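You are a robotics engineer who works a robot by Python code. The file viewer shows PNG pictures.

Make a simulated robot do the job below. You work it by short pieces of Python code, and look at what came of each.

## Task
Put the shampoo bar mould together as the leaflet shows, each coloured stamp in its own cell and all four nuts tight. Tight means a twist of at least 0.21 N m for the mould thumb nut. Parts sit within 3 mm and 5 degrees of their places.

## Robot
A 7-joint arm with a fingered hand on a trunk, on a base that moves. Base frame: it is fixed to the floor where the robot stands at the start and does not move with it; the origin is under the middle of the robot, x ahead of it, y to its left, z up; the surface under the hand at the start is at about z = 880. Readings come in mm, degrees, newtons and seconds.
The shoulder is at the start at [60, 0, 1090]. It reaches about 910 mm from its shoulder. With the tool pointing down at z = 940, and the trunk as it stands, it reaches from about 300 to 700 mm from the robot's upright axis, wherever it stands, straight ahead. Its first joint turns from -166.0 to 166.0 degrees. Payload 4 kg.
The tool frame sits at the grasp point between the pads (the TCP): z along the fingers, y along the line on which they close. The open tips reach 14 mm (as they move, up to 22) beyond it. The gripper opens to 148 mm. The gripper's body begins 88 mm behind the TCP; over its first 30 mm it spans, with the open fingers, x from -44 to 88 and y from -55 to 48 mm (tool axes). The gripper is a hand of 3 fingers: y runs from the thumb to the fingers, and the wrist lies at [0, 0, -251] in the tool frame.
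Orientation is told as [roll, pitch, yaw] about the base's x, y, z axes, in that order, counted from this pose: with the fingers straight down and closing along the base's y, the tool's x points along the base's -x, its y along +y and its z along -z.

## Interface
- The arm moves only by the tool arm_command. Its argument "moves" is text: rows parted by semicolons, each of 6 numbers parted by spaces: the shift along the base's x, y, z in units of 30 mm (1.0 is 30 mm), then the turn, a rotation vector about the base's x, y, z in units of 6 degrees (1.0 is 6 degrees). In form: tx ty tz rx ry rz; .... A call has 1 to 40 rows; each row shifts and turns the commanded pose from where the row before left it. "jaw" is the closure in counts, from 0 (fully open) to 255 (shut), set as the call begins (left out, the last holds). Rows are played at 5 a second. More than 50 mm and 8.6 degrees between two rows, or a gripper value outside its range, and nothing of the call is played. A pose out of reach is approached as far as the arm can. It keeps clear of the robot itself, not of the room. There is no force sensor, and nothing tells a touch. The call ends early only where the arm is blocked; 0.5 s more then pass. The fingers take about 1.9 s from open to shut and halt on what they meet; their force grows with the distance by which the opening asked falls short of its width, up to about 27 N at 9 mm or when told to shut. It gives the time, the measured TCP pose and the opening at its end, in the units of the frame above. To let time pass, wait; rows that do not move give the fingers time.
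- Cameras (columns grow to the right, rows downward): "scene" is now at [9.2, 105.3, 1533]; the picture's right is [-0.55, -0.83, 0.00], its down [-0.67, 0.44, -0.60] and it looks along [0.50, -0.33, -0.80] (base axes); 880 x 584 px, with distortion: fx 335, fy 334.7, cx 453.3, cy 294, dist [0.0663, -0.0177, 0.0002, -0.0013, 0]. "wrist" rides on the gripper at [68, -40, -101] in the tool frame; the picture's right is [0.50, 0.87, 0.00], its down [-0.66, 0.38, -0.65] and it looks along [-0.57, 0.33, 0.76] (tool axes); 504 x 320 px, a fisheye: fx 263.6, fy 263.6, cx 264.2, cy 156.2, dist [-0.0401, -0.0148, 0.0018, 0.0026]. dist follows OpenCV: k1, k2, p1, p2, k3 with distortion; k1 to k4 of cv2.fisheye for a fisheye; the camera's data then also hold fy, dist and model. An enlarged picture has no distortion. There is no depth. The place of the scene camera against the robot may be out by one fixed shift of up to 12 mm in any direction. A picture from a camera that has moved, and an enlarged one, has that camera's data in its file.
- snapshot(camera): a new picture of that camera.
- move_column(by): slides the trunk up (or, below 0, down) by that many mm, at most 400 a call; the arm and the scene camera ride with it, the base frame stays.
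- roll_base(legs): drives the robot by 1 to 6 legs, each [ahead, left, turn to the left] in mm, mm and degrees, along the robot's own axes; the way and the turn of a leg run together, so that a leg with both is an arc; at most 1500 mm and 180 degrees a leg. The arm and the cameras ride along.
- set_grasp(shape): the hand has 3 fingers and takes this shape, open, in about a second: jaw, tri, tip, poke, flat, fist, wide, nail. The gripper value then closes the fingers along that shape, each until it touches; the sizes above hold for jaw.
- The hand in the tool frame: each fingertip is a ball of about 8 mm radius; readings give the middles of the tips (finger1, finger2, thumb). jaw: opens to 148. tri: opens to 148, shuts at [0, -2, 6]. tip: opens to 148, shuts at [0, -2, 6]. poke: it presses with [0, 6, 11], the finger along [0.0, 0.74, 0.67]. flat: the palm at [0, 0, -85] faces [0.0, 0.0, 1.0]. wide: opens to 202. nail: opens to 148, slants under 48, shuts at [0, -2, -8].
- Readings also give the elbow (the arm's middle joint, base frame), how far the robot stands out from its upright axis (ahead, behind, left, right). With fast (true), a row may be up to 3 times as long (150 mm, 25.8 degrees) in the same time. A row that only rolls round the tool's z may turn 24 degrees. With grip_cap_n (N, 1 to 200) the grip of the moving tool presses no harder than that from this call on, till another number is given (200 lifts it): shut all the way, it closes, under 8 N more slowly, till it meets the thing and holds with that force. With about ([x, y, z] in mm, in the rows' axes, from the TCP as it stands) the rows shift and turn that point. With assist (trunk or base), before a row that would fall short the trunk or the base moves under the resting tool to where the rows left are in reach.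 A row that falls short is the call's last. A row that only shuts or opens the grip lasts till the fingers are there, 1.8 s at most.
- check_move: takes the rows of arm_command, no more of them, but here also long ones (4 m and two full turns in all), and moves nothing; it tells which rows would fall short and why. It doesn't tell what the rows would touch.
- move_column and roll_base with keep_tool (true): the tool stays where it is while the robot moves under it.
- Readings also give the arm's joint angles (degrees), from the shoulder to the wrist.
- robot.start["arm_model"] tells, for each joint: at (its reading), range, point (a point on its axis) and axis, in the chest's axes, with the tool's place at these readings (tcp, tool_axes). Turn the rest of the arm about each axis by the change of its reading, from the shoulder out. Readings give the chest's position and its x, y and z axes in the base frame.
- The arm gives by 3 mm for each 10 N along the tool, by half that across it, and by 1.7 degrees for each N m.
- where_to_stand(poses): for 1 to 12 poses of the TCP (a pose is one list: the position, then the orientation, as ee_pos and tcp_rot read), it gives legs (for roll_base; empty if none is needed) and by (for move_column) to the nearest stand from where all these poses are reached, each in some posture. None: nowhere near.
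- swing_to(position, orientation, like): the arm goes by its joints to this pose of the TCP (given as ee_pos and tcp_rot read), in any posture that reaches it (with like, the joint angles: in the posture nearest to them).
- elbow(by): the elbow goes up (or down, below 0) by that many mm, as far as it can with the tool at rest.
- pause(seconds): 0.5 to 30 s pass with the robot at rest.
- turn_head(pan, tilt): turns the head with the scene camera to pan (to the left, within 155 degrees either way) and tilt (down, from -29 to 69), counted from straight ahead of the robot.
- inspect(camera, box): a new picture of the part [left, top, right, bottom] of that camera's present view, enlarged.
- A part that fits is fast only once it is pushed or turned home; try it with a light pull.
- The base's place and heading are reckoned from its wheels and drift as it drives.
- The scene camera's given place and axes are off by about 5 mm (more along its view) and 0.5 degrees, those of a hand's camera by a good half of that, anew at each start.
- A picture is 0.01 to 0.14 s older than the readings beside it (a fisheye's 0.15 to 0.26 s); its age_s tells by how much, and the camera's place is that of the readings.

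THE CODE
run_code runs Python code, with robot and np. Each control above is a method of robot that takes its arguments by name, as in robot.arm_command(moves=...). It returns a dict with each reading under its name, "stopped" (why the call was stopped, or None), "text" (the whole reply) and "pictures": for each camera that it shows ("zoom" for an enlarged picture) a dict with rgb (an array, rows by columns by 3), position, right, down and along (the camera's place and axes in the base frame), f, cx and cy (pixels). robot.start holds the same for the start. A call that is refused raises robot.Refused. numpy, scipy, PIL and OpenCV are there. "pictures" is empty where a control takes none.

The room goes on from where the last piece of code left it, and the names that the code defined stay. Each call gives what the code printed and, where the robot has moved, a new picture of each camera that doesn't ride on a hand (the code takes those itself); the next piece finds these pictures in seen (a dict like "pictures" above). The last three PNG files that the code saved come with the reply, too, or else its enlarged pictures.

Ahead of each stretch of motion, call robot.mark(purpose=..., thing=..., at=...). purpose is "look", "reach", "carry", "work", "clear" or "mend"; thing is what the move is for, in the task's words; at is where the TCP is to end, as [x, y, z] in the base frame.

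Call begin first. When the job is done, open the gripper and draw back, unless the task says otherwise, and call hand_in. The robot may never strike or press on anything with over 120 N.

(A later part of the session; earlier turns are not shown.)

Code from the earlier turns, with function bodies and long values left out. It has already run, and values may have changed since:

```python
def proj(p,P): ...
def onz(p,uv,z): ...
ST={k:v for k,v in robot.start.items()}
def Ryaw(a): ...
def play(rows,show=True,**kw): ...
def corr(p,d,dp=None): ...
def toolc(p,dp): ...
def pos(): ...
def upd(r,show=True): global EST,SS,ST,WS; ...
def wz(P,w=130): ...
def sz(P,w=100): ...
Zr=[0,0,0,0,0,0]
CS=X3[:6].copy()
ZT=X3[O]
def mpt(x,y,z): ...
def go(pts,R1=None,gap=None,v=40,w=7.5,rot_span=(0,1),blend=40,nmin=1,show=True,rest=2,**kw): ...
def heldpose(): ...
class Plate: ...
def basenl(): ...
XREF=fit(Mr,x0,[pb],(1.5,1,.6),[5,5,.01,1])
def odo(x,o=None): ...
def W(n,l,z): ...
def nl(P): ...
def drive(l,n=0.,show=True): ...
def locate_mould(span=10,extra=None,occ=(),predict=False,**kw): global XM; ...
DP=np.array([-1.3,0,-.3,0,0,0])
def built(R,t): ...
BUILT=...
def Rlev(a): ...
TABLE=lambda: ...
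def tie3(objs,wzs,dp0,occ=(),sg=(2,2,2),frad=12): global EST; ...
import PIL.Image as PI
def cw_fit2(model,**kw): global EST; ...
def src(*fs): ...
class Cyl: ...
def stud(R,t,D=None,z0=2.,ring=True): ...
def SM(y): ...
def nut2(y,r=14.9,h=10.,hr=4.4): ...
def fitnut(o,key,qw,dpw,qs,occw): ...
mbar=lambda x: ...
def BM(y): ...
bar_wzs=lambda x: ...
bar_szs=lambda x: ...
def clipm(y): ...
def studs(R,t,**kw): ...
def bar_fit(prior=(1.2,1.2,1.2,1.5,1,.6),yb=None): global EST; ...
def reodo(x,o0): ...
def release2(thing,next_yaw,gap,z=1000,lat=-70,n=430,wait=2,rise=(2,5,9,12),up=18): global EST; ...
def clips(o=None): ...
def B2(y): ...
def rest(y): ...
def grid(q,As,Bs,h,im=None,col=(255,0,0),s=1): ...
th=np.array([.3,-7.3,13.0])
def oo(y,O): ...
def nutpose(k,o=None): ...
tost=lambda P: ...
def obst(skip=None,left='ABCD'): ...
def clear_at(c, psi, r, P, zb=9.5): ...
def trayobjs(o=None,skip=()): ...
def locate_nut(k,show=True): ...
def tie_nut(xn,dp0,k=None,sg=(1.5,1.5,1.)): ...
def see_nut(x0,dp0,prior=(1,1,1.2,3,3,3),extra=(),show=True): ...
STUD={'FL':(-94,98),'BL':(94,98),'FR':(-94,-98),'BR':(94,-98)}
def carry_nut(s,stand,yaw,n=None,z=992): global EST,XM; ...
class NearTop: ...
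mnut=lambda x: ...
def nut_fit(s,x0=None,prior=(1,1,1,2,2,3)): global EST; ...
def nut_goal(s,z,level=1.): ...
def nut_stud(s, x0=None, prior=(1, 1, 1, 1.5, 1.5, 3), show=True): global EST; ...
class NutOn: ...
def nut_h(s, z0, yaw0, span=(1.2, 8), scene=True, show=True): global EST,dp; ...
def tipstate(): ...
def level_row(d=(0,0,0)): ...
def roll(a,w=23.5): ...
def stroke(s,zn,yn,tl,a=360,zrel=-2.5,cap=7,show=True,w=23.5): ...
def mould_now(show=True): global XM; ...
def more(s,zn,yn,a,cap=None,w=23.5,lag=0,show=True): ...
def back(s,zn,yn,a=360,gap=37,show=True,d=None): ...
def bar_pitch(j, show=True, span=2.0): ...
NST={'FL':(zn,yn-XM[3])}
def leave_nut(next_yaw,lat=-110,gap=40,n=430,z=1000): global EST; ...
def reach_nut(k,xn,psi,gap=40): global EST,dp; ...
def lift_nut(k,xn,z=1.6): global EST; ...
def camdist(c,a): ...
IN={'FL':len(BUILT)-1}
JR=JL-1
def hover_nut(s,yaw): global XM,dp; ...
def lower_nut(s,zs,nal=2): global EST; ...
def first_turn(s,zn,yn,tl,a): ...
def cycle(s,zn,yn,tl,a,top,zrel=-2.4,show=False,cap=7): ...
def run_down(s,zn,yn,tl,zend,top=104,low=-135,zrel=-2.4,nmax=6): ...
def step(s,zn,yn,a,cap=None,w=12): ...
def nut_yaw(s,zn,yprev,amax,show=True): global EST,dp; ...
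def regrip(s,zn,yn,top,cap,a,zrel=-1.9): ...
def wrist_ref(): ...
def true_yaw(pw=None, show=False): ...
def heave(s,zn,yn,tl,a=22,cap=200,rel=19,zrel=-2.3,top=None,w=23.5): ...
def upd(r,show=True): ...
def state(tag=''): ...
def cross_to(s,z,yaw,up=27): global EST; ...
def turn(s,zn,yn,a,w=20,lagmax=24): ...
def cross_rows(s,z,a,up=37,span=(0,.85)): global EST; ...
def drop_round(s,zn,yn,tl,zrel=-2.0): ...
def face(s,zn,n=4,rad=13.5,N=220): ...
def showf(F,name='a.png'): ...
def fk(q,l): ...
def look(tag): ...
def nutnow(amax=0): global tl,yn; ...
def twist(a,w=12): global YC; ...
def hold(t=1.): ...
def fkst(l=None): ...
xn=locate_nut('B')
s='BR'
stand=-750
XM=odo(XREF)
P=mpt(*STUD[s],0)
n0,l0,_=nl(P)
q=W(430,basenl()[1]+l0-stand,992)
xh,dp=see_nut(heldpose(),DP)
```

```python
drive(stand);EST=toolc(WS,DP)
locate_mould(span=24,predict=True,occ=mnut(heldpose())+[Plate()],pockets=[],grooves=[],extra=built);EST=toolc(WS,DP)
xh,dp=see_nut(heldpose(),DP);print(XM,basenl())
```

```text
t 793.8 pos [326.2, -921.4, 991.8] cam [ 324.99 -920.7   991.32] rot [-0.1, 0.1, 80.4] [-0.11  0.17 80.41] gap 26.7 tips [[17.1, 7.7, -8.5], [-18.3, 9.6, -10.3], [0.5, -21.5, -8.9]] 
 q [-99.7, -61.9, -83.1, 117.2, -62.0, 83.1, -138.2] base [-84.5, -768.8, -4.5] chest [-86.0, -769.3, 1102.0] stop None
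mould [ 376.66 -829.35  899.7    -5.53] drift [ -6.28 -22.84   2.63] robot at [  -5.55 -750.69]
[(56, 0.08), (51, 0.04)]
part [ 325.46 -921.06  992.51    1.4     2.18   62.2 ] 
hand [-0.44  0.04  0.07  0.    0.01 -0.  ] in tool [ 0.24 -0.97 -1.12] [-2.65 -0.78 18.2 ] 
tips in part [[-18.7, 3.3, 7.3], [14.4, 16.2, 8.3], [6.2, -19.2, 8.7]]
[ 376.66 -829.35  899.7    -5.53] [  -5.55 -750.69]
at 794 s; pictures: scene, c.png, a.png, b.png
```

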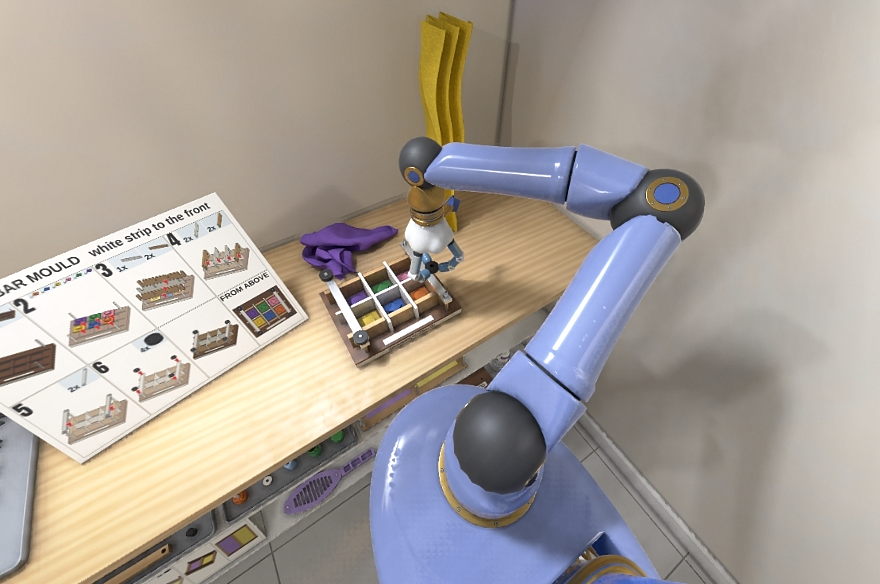

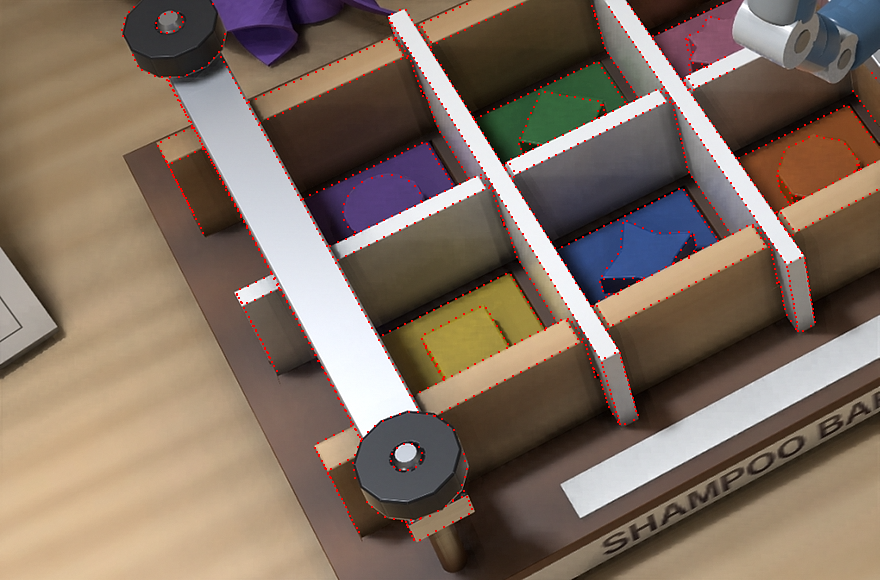

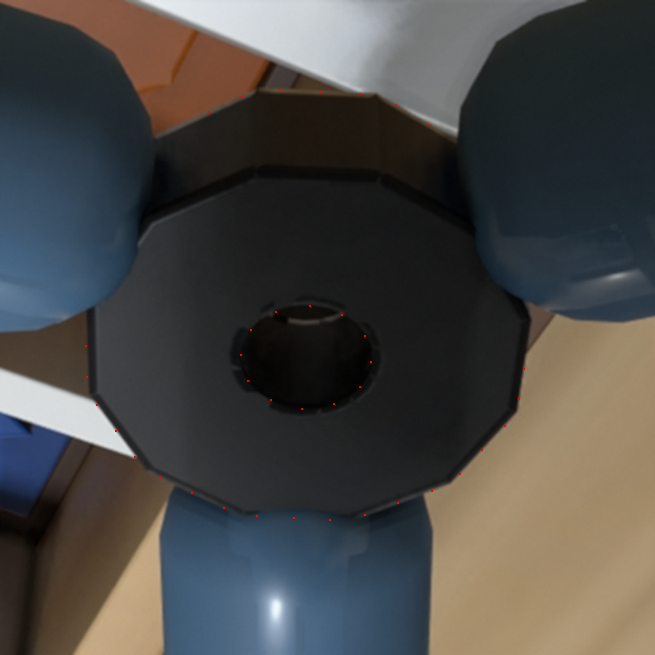

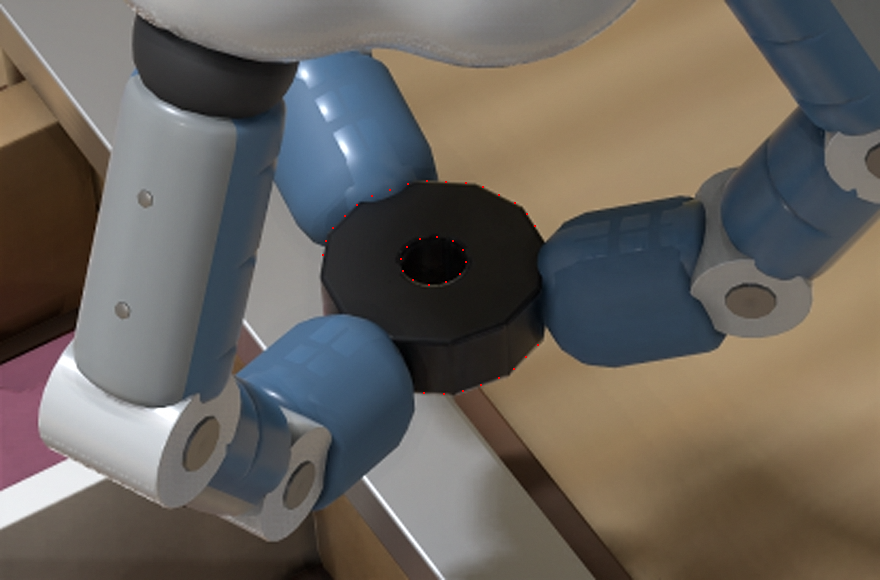

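```python
q=sz(W(700,-1000,1000),260);PI.fromarray(q['rgb']).save('c.png')
print(nl(mpt(*STUD['BR'],60)),nl(mpt(*STUD['FR'],60)))
print([nl(p).round(0) for p in onz(corr(SS,CS),np.array([[450,232],[458,228],[440,222.]]),880)])
print([nl(p).round(0) for p in onz(corr(SS,CS),np.array([[330,278],[398,232],[352,272.]]),890)])
```

```text
[ 555.01 -862.49  959.7 ] [ 367.01 -862.95  959.7 ]
[array([  596., -1018.,   880.]), array([  597., -1045.,   880.]), array([  646., -1015.,   880.])]
[array([ 608., -673.,  890.]), array([ 664., -890.,  890.]), array([ 597., -726.,  890.])]
at 794 s; pictures: c.png
```

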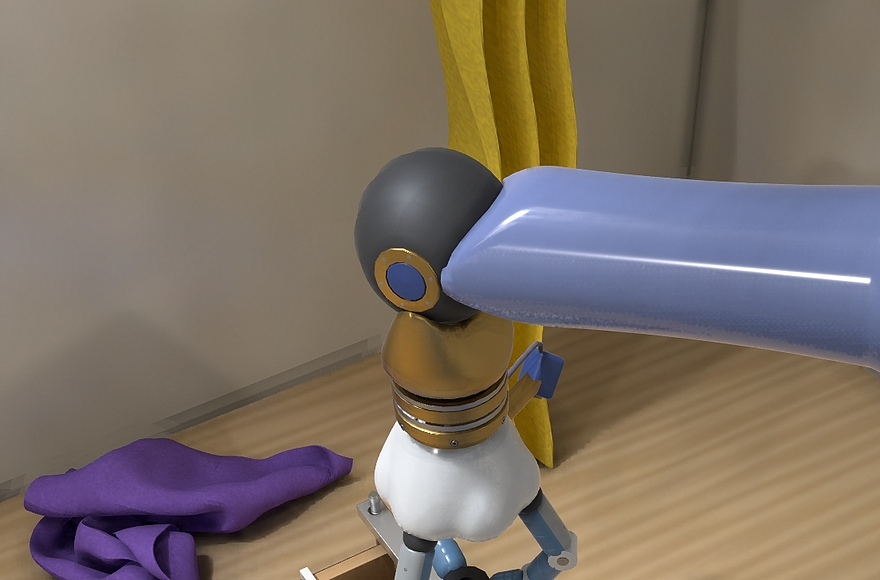

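```python
q=corr(SS,CS)
for n_,l_ in [(596,-1018),(650,-1015),(700,-1015),(620,-960)]: print((n_,l_),[proj(q,W(n_,l_,z))[0].round(0).tolist() for z in (880,1050,1200,1350,1450)])
im=PI.fromarray(SS['rgb']).crop((330,0,560,260)).resize((920,1040),PI.BICUBIC);im.save('c.png')
```

```text
(596, -1018) [[450.0, 232.0], [449.0, 179.0], [448.0, 114.0], [447.0, 19.0], [445.0, -74.0]]
(650, -1015) [[439.0, 221.0], [437.0, 168.0], [433.0, 104.0], [429.0, 10.0], [424.0, -80.0]]
(700, -1015) [[431.0, 212.0], [427.0, 159.0], [422.0, 94.0], [415.0, 2.0], [408.0, -85.0]]
(620, -960) [[428.0, 235.0], [423.0, 182.0], [418.0, 117.0], [409.0, 21.0], [400.0, -73.0]]
at 794 s; pictures: c.png
```

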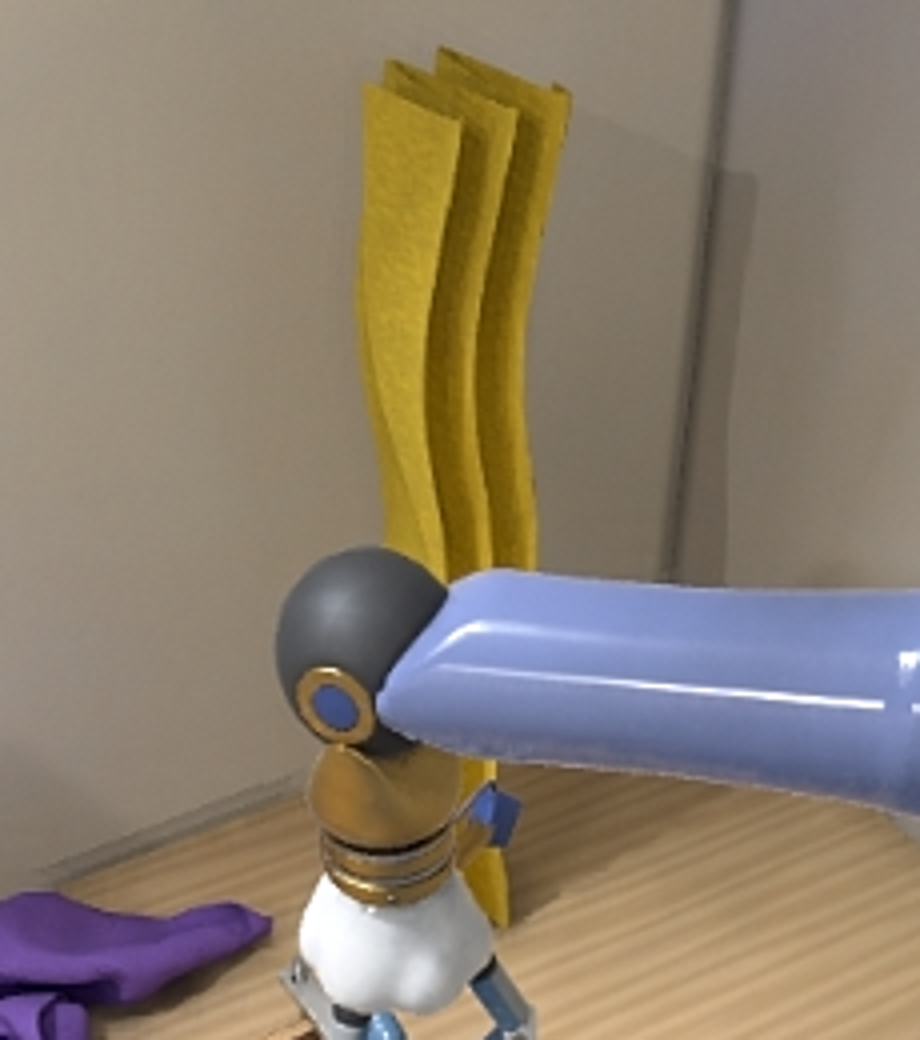

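```python
xh,dp,rel=hover_nut(s,89);print(ST['joint angles'],xh,rel)
```

```text
t 796.8 pos [460.6, -936.6, 972.5] cam [ 462.09 -935.6   972.42] rot [0.1, 0.0, 89.0] [-0.   -0.02 89.01] gap 26.7 tips [[17.1, 7.7, -8.5], [-18.0, 8.9, -8.4], [-0.2, -20.8, -8.9]] 
 q [-122.4, -67.6, -94.4, 87.4, -67.4, 86.9, -155.4] base [-84.5, -768.7, -4.5] chest [-85.9, -769.3, 1102.0] stop None
[(150, 0.11), (803, 0.24), (137, 0.17), (2291, 0.14)]
mould [ 377.03 -829.34  899.2    -5.5 ] hand [-2.28 -0.65  0.47  0.11 -0.22  0.01] 
in tool [-0.27 -0.45 -0.46] [-1.27 -0.12 18.08] 
in mould frame [ 93.07 -98.18  74.15   0.37   1.04  76.45] ends [[93.07, -98.18, 74.15], [93.07, -98.18, 74.15]]
off stud [-0.93 -0.18]
[-122.4, -67.6, -94.4, 87.4, -67.4, 86.9, -155.4] [ 460.26 -935.99  973.35    0.46    1.     70.95] [ 93.07 -98.18  74.15   0.37   1.04  76.45]
at 797 s; pictures: scene, a.png, b.png
```

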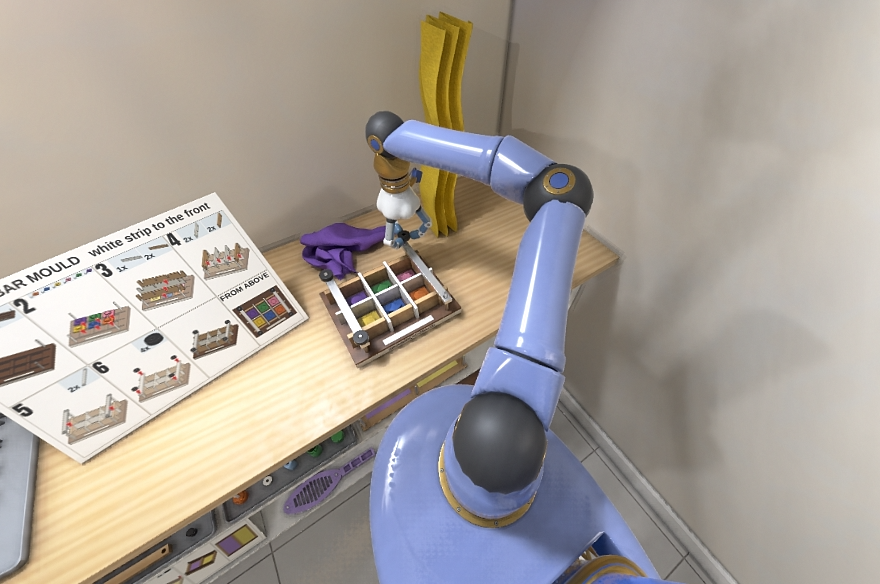

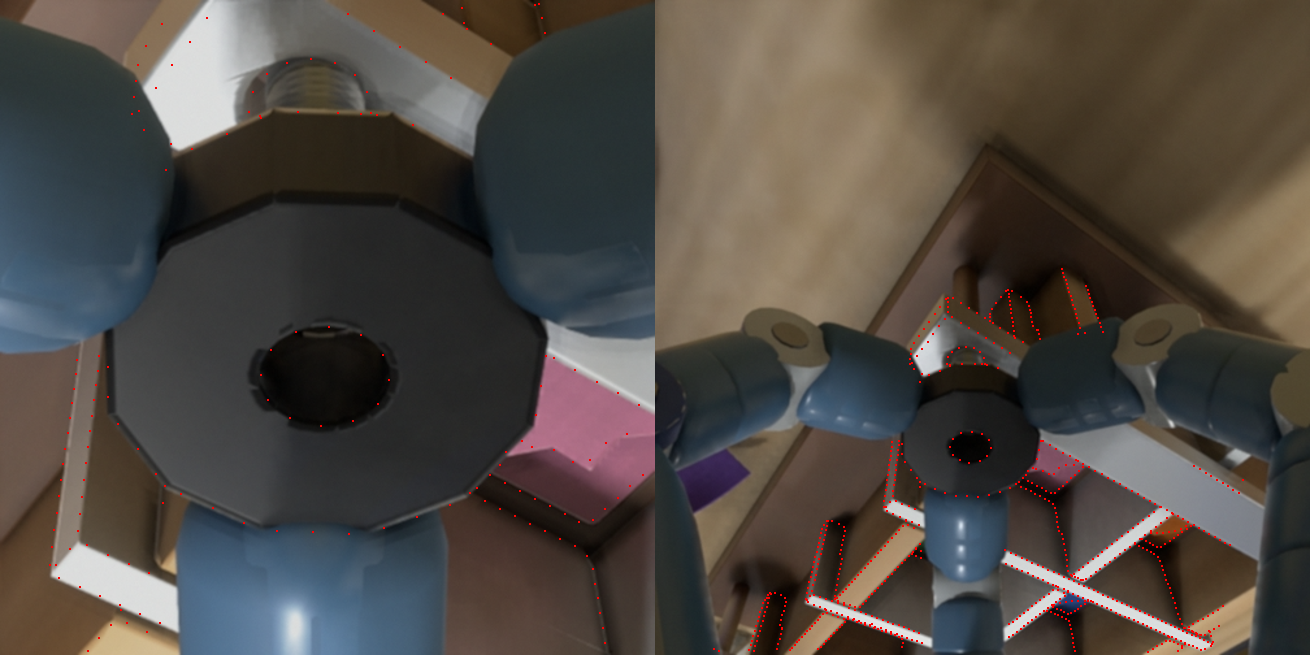

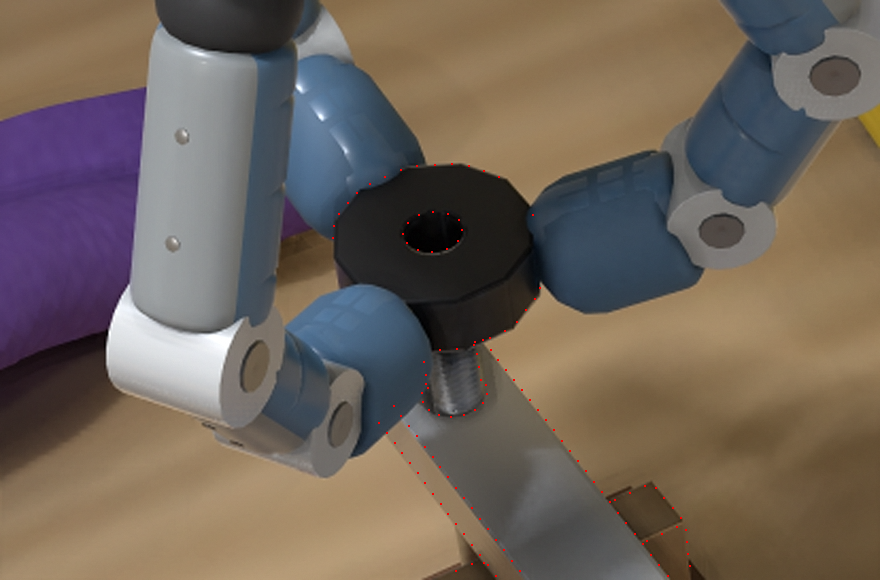

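```python
lower_nut(s,(74,72.2,70.3,68.3,66));xh,dp,rel=nut_fit(s,prior=(1,1,2,2,2,3))
```

```text
('r', array([18.8, 20.1, 20.8]), 'swing', array([-5.8,  3.7, -0.6]), 'z', array([-8.5, -8.4, -8.9]))
[(171, 0.13), (819, 0.21), (149, 0.15), (2307, 0.15)]
mould [ 377.07 -829.4   899.11   -5.49] hand [-0.44 -1.32  0.2   0.09 -0.22  0.02] 
in tool [-0.18 -0.59 -0.9 ] [-0.89 -0.23 18.84] 
in mould frame [ 94.03 -98.37  66.2    0.38   0.71  75.67] ends [[94.03, -98.37, 66.2], [94.03, -98.37, 66.2]]
off stud [ 0.03 -0.37]
at 798 s; pictures: scene, a.png, b.png
```

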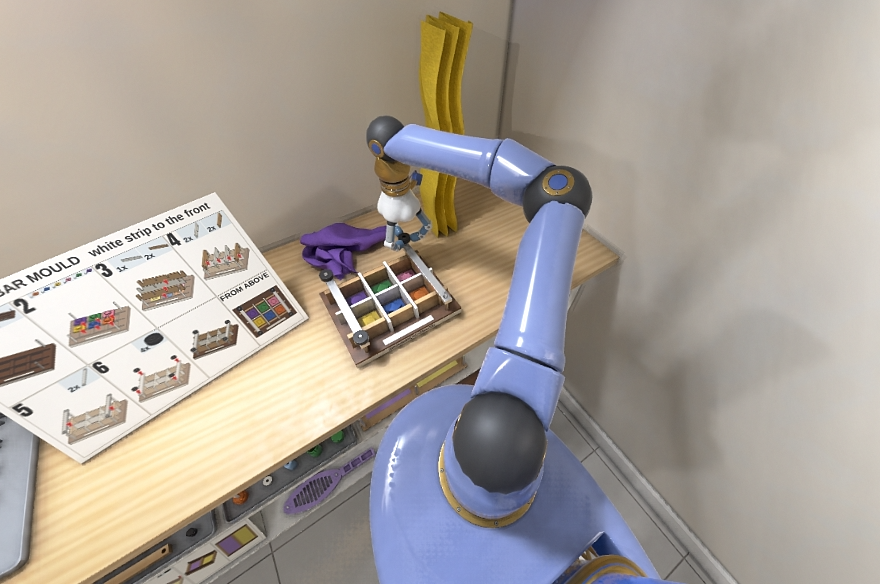

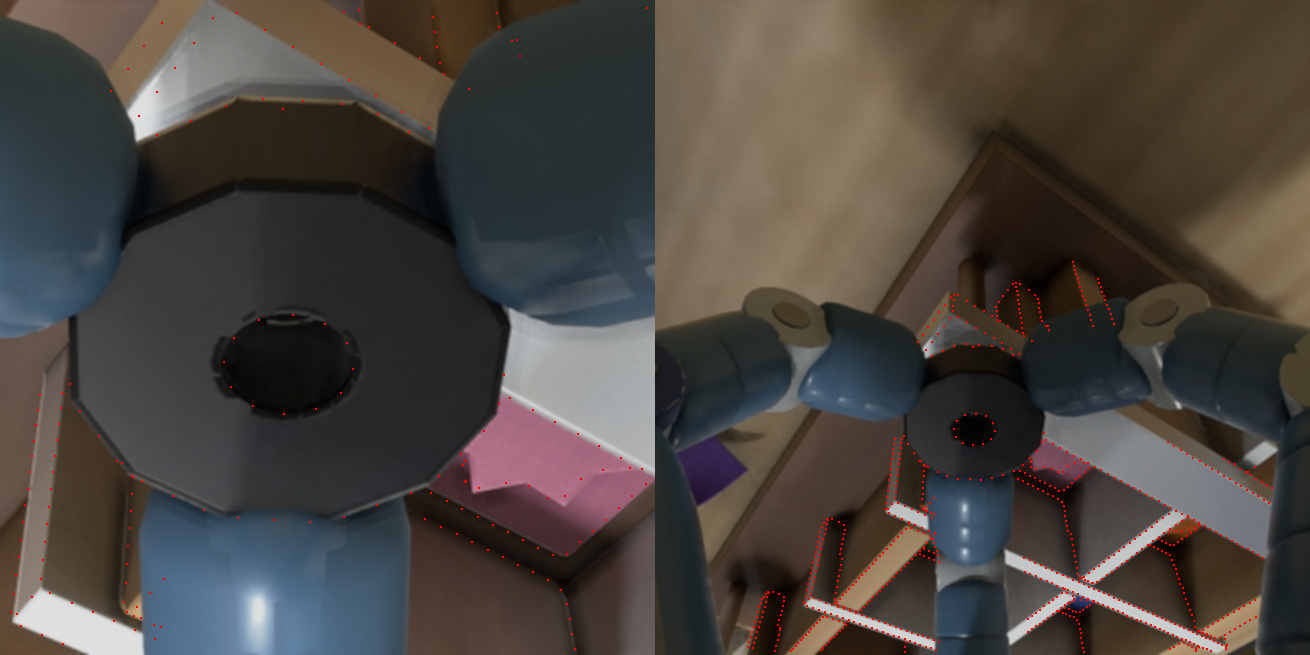

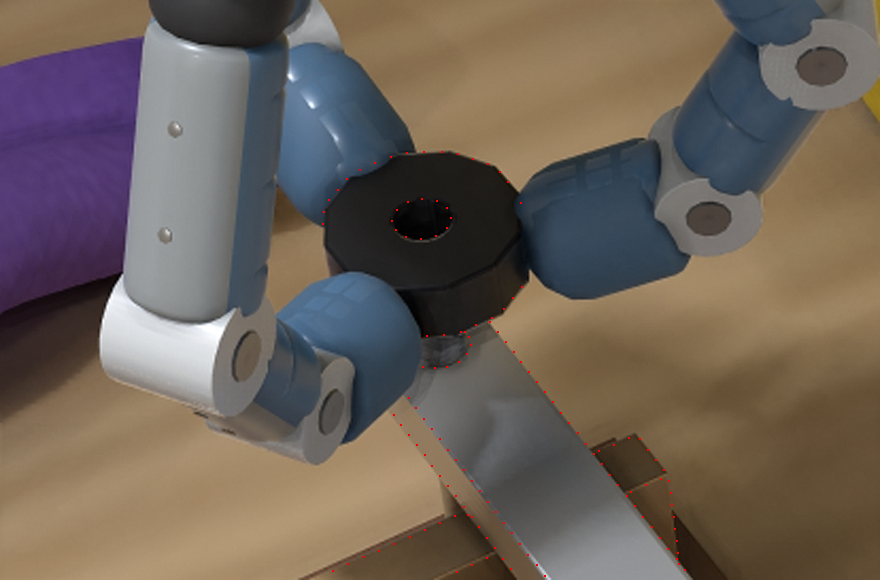

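```python
robot.mark(purpose='work',thing='mould thumb nut',at=list(map(float,mpt(*STUD[s],53))))
lower_nut(s,(63.8,61.5,59.6,58.5));zn,yn,tl=nut_h(s,59.7,xh[5]);print(ST["joints allow a turn about the tool's z of"],ST['finger_gap'])
```

```text
('r', array([18.8, 20.1, 20.8]), 'swing', array([-5.8,  3.7, -0.6]), 'z', array([-8.5, -8.4, -8.9]))
[(147, 0.06), (130, 0.09)]
nut z 59.37 (sd 0.14) yaw 71.4  tool-nut [ 0.27 -0.83  0.21] tool yaw 89.06 rel 17.7 hand [-0.01 -1.96  0.45] shift [-0.3  -0.24]
[350.0, -20.0] 26.9
at 800 s; pictures: scene, a.png
```

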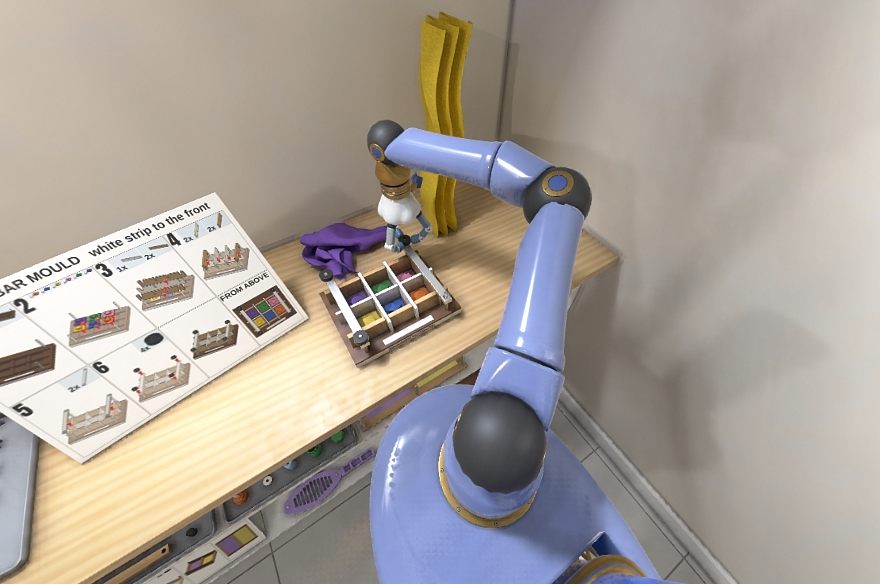

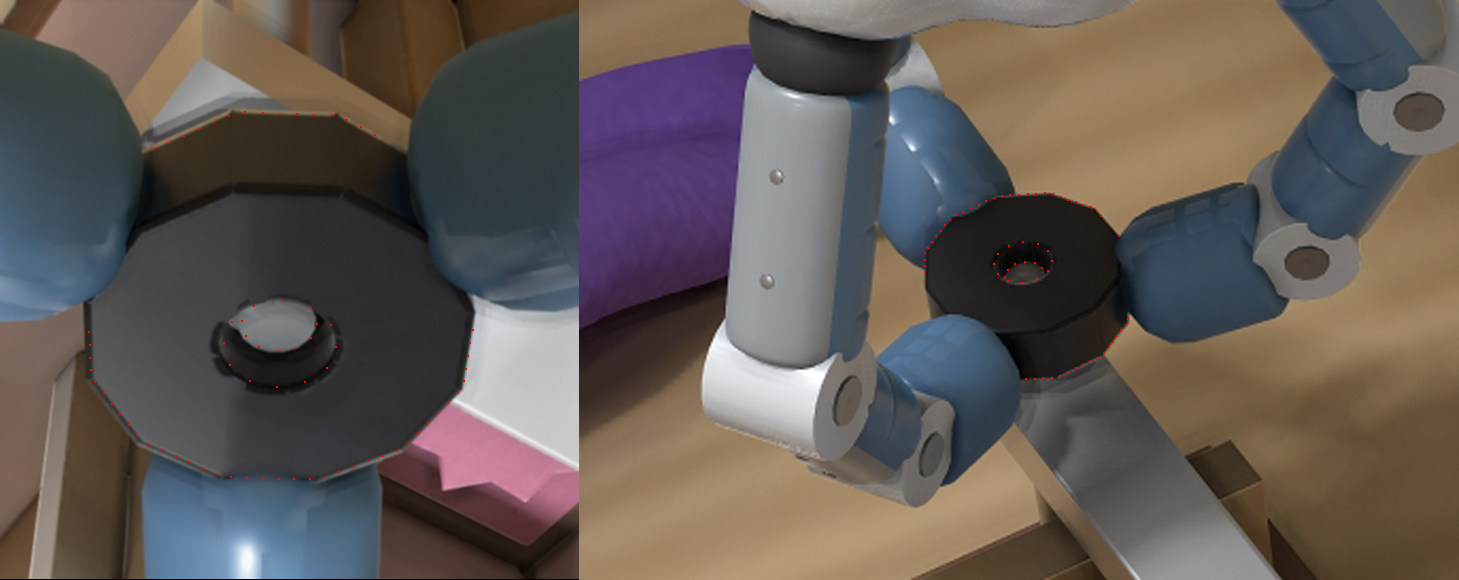

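```python
Y_START={'BR':(zn,yn)}
play([level_row([-tl[0]*.8,-tl[1]*.8,-1.5])]+roll(-330)+[Zr,Zr],jaw=255,grip_cap_n=7,show=False);print(ST['joint angles'],tipstate(),ST['finger_gap'],ST['stopped'])
zn,yn,tl=nut_h(s,zn-1.25*330/360,yn-330+3,span=(1.,7))
```

```text
[-134.9, -44.7, -131.4, 88.3, -35.8, 63.7, 158.0] ('r', array([21.1, 20.1, 20.8]), 'swing', array([-5.4,  3.7, -0.6]), 'z', array([-9.4, -8.4, -8.9])) 27.0 None
[(154, 0.07), (34, 0.05)]
nut z 58.29 (sd 0.16) yaw -255.1  tool-nut [-0.13 -0.31 -1.  ] tool yaw 118.79 rel 13.9 hand [-0.24 -0.6   0.3 ] shift [-0.27 -0.23]
at 804 s; pictures: scene, a.png
```

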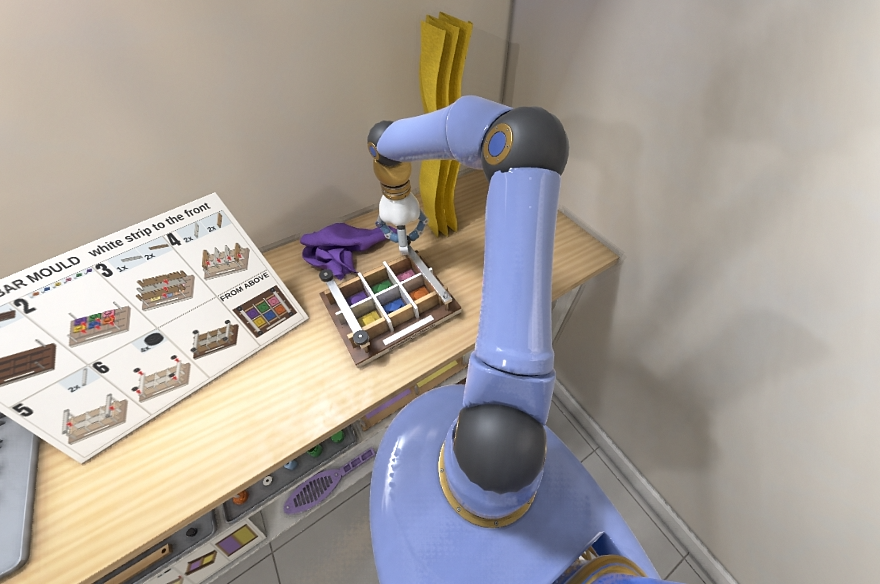

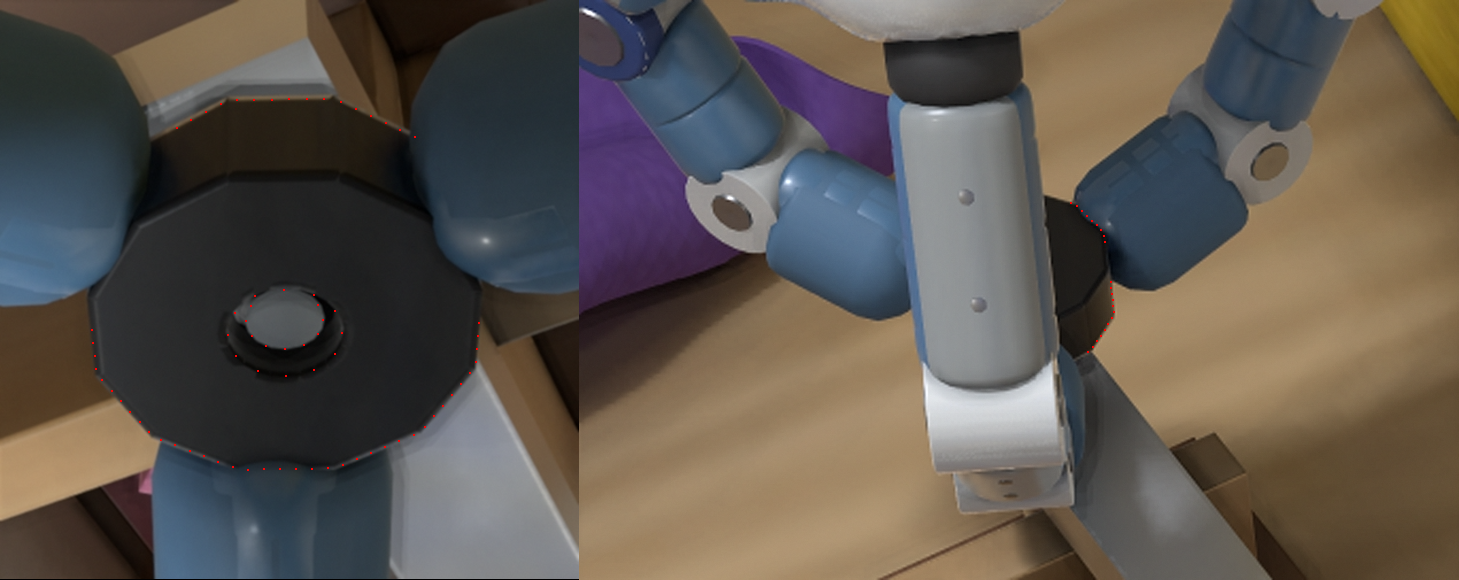

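```python
for i in range(2):
    zn,yn,tl=back(s,zn,yn,330,show=False);zn,yn,tl=stroke(s,zn,yn,tl,330,zrel=-2.4);print(ST['finger_gap'])
```

```text
q [-122.5, -71.4, -92.7, 88.0, -71.2, 88.1, -154.0] allow [350.0, -20.0] tilt [0.1, -0.2]
[(176, 0.06), (163, 0.08)]
nut z 58.41 (sd 0.13) yaw -255.6  tool-nut [ 1.03  0.41 -0.64] tool yaw 89.05 rel 14.6 hand [-0.36 -0.66 -0.73] shift [-0.32 -0.23]
q [-135.0, -44.4, -132.0, 89.0, -35.8, 62.6, 157.4] ('r', array([19.5, 18.9, 22.8]), 'swing', array([ 0.1,  0.6, -0.3]), 'z', array([-7.8, -8.5, -8.3]))
[(161, 0.08), (44, 0.05)]
nut z 57.15 (sd 0.14) yaw -583.6  tool-nut [-0.92 -0.69 -3.18] tool yaw 119.50 rel 13.1 hand [-1.29 -0.06 -0.44] shift [-0.29 -0.24]
25.6
q [-122.3, -71.4, -93.3, 88.4, -71.1, 87.4, -154.6] allow [350.0, -20.0] tilt [0.0, -0.1]
[(187, 0.04), (185, 0.07)]
nut z 57.35 (sd 0.10) yaw -583.3  tool-nut [-0.79 -0.14 -3.47] tool yaw 89.49 rel 12.8 hand [-1.78 -1.64  0.  ] shift [-0.45 -0.23]
q [-134.0, -45.5, -129.9, 88.5, -37.4, 64.0, 156.1] ('r', array([20.8, 20.3, 20.9]), 'swing', array([ 1.2, -0.9,  0.3]), 'z', array([-7.6, -7.7, -8.5]))
[(163, 0.07), (35, 0.03)]
nut z 56.01 (sd 0.15) yaw -910.9  tool-nut [ 0.38 -0.55 -1.02] tool yaw 121.72 rel 12.6 hand [-0.47 -0.5  -0.13] shift [-0.39 -0.26]
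26.1
at 823 s; pictures: scene, a.png
```

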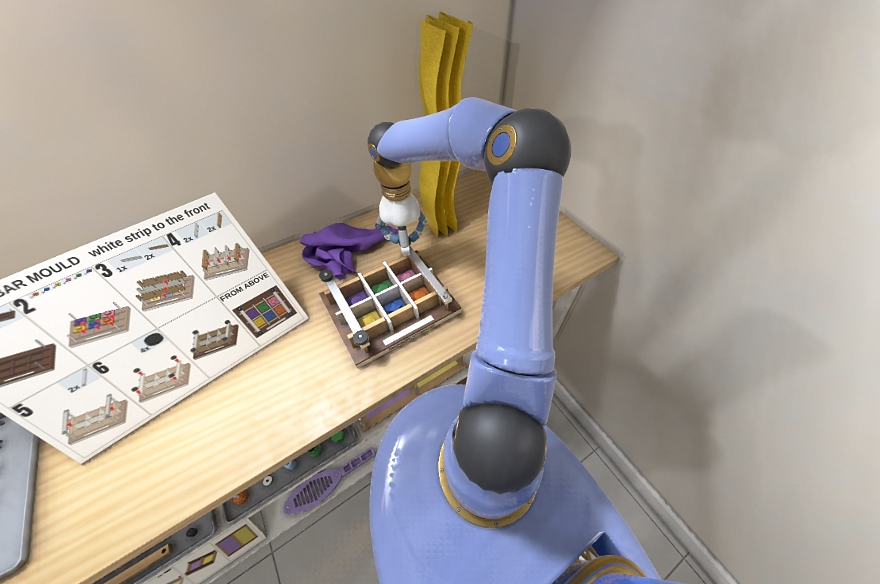

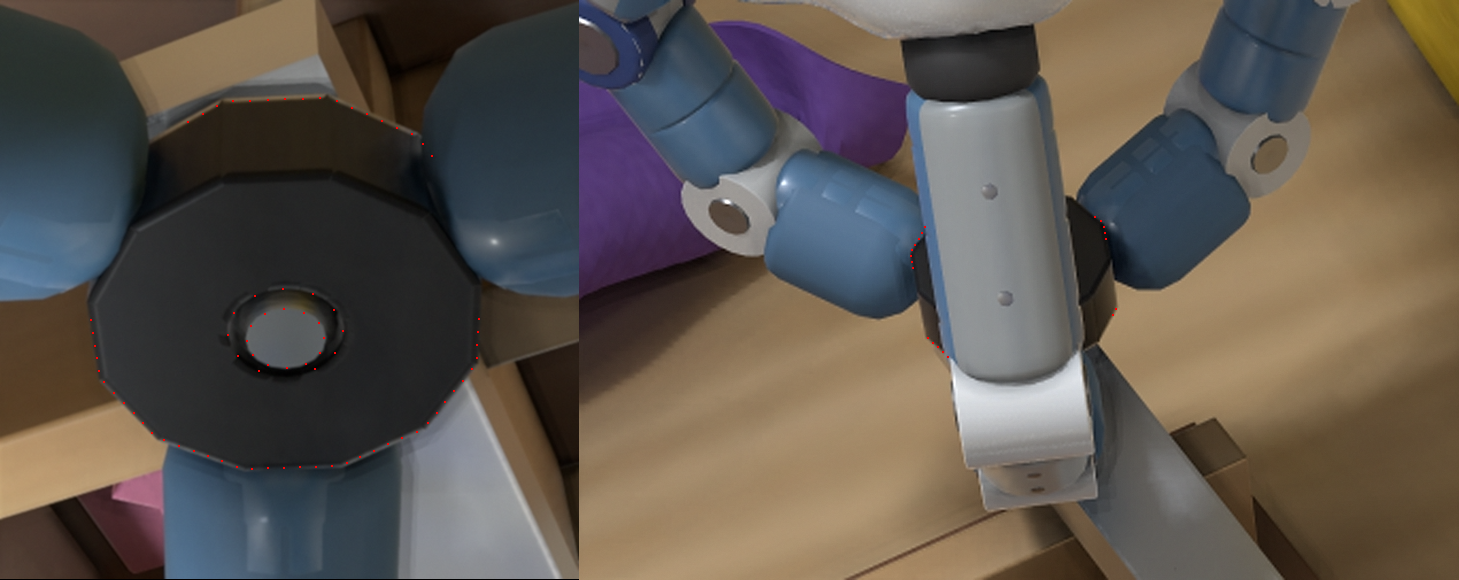

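```python
zn,yn,tl=back(s,zn,yn,330,show=False);zn,yn,tl=stroke(s,zn,yn,tl,330,zrel=-2.0);print(ST['finger_gap']);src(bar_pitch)
```

```text
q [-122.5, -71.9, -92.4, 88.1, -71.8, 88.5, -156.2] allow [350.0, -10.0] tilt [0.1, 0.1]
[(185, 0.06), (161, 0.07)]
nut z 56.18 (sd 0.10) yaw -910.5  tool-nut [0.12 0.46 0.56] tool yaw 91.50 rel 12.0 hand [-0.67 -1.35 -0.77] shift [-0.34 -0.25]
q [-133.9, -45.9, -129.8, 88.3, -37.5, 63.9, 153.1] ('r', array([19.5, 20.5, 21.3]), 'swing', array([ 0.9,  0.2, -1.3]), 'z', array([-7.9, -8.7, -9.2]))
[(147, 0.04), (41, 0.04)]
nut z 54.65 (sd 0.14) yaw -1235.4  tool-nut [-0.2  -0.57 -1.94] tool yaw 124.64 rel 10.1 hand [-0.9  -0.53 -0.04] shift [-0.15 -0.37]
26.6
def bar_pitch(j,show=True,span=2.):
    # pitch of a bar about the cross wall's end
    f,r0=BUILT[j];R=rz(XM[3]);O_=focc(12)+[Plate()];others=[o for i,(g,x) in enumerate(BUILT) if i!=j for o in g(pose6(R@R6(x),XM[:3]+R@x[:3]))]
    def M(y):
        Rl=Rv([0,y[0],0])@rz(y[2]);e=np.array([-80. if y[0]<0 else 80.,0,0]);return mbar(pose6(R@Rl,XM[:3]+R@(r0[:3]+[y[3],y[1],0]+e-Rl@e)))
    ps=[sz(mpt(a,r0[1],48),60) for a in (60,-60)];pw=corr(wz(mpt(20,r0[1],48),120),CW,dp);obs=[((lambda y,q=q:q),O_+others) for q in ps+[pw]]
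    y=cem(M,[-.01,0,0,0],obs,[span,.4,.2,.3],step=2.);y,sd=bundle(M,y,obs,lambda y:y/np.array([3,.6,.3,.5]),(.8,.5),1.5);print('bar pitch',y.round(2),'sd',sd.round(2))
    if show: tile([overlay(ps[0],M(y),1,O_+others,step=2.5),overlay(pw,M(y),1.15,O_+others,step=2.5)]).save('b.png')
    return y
at 832 s; pictures: scene, a.png
```

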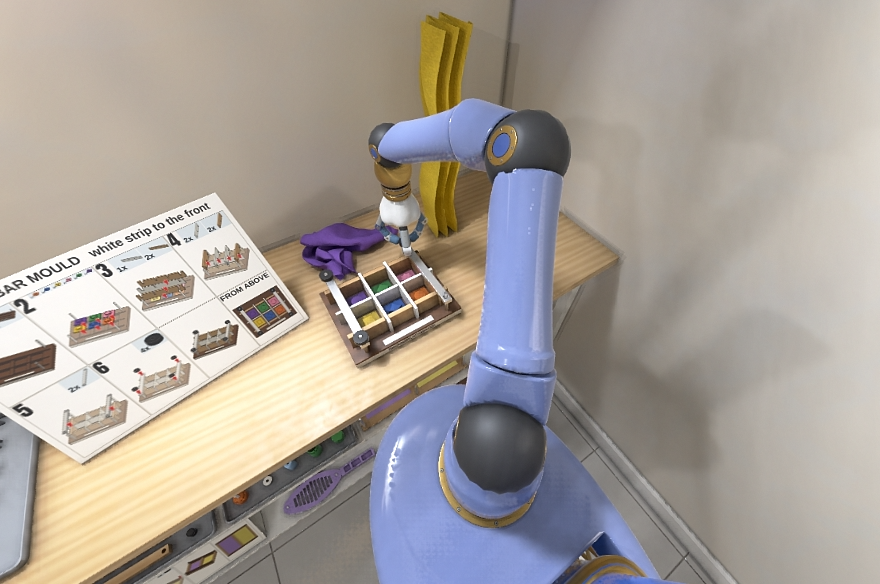

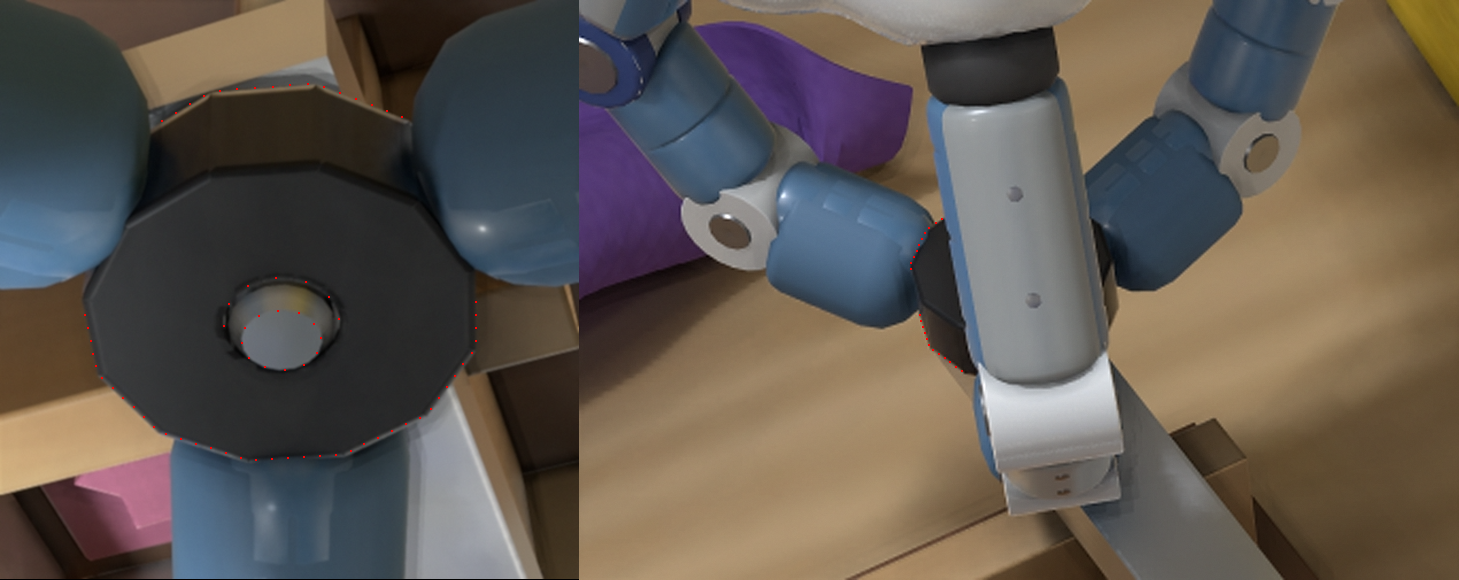

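```python
y=bar_pitch(JR);PI.fromarray(sz(mpt(-80,-98,48),50)['rgb']).save('c.png')
```

```text
[(154, 0.06), (272, 0.07), (272, 0.07)]
bar pitch [ 0.79 -0.   -0.27 -1.4 ] sd [0.03 0.04 0.02 0.12]
at 832 s; pictures: b.png, c.png
```

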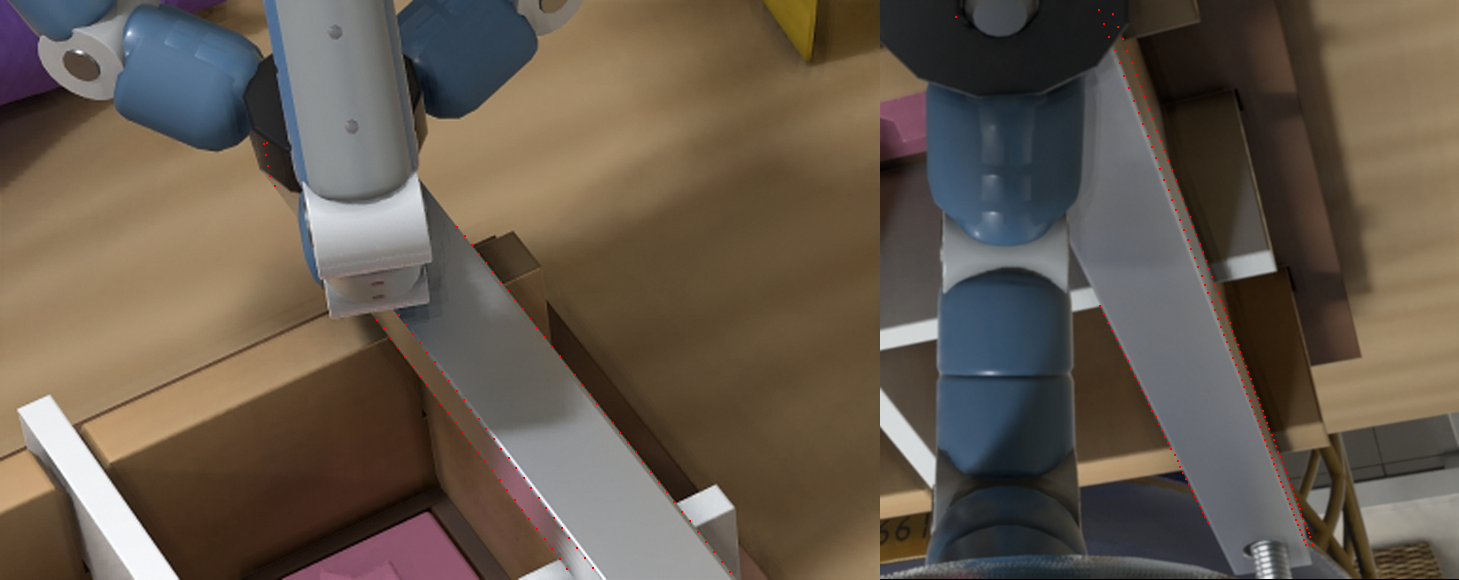

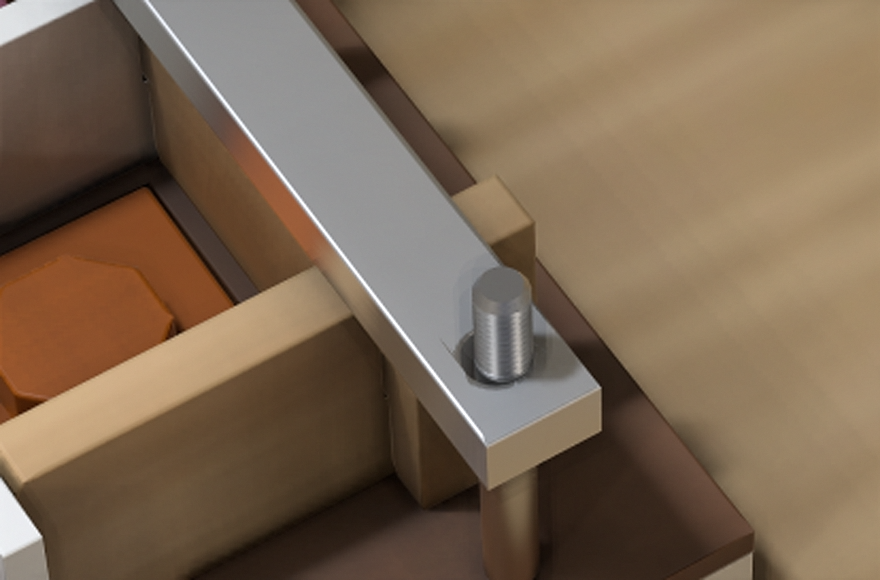

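```python
NST['BR']=(54.7,yn-XM[3]);BUILT.append((mnut,np.array([94,-98,54.7,0,0,NST['BR'][1]%30])));IN['BR']=len(BUILT)-1
leave_nut(240,lat=-70,gap=38,n=425)
x0=nutpose('A');robot.mark(purpose='reach',thing='mould thumb nut',at=list(map(float,[x0[0],x0[1],ZT+1.6])))
print(nl(pos()));yb=bar_pitch(JR)
```

```text
[-103.8, -44.9, -91.2, 117.0, -48.5, 70.4, 58.2] [0.0, 0.0, -120.2]
[ 425.4  -820.04 1001.84]
[(43, 0.07), (237, 0.05), (18, 0.07)]
bar pitch [ 0.73 -0.04 -0.28 -0.22] sd [0.21 0.08 0.08 0.42]
at 837 s; pictures: scene, b.png
```

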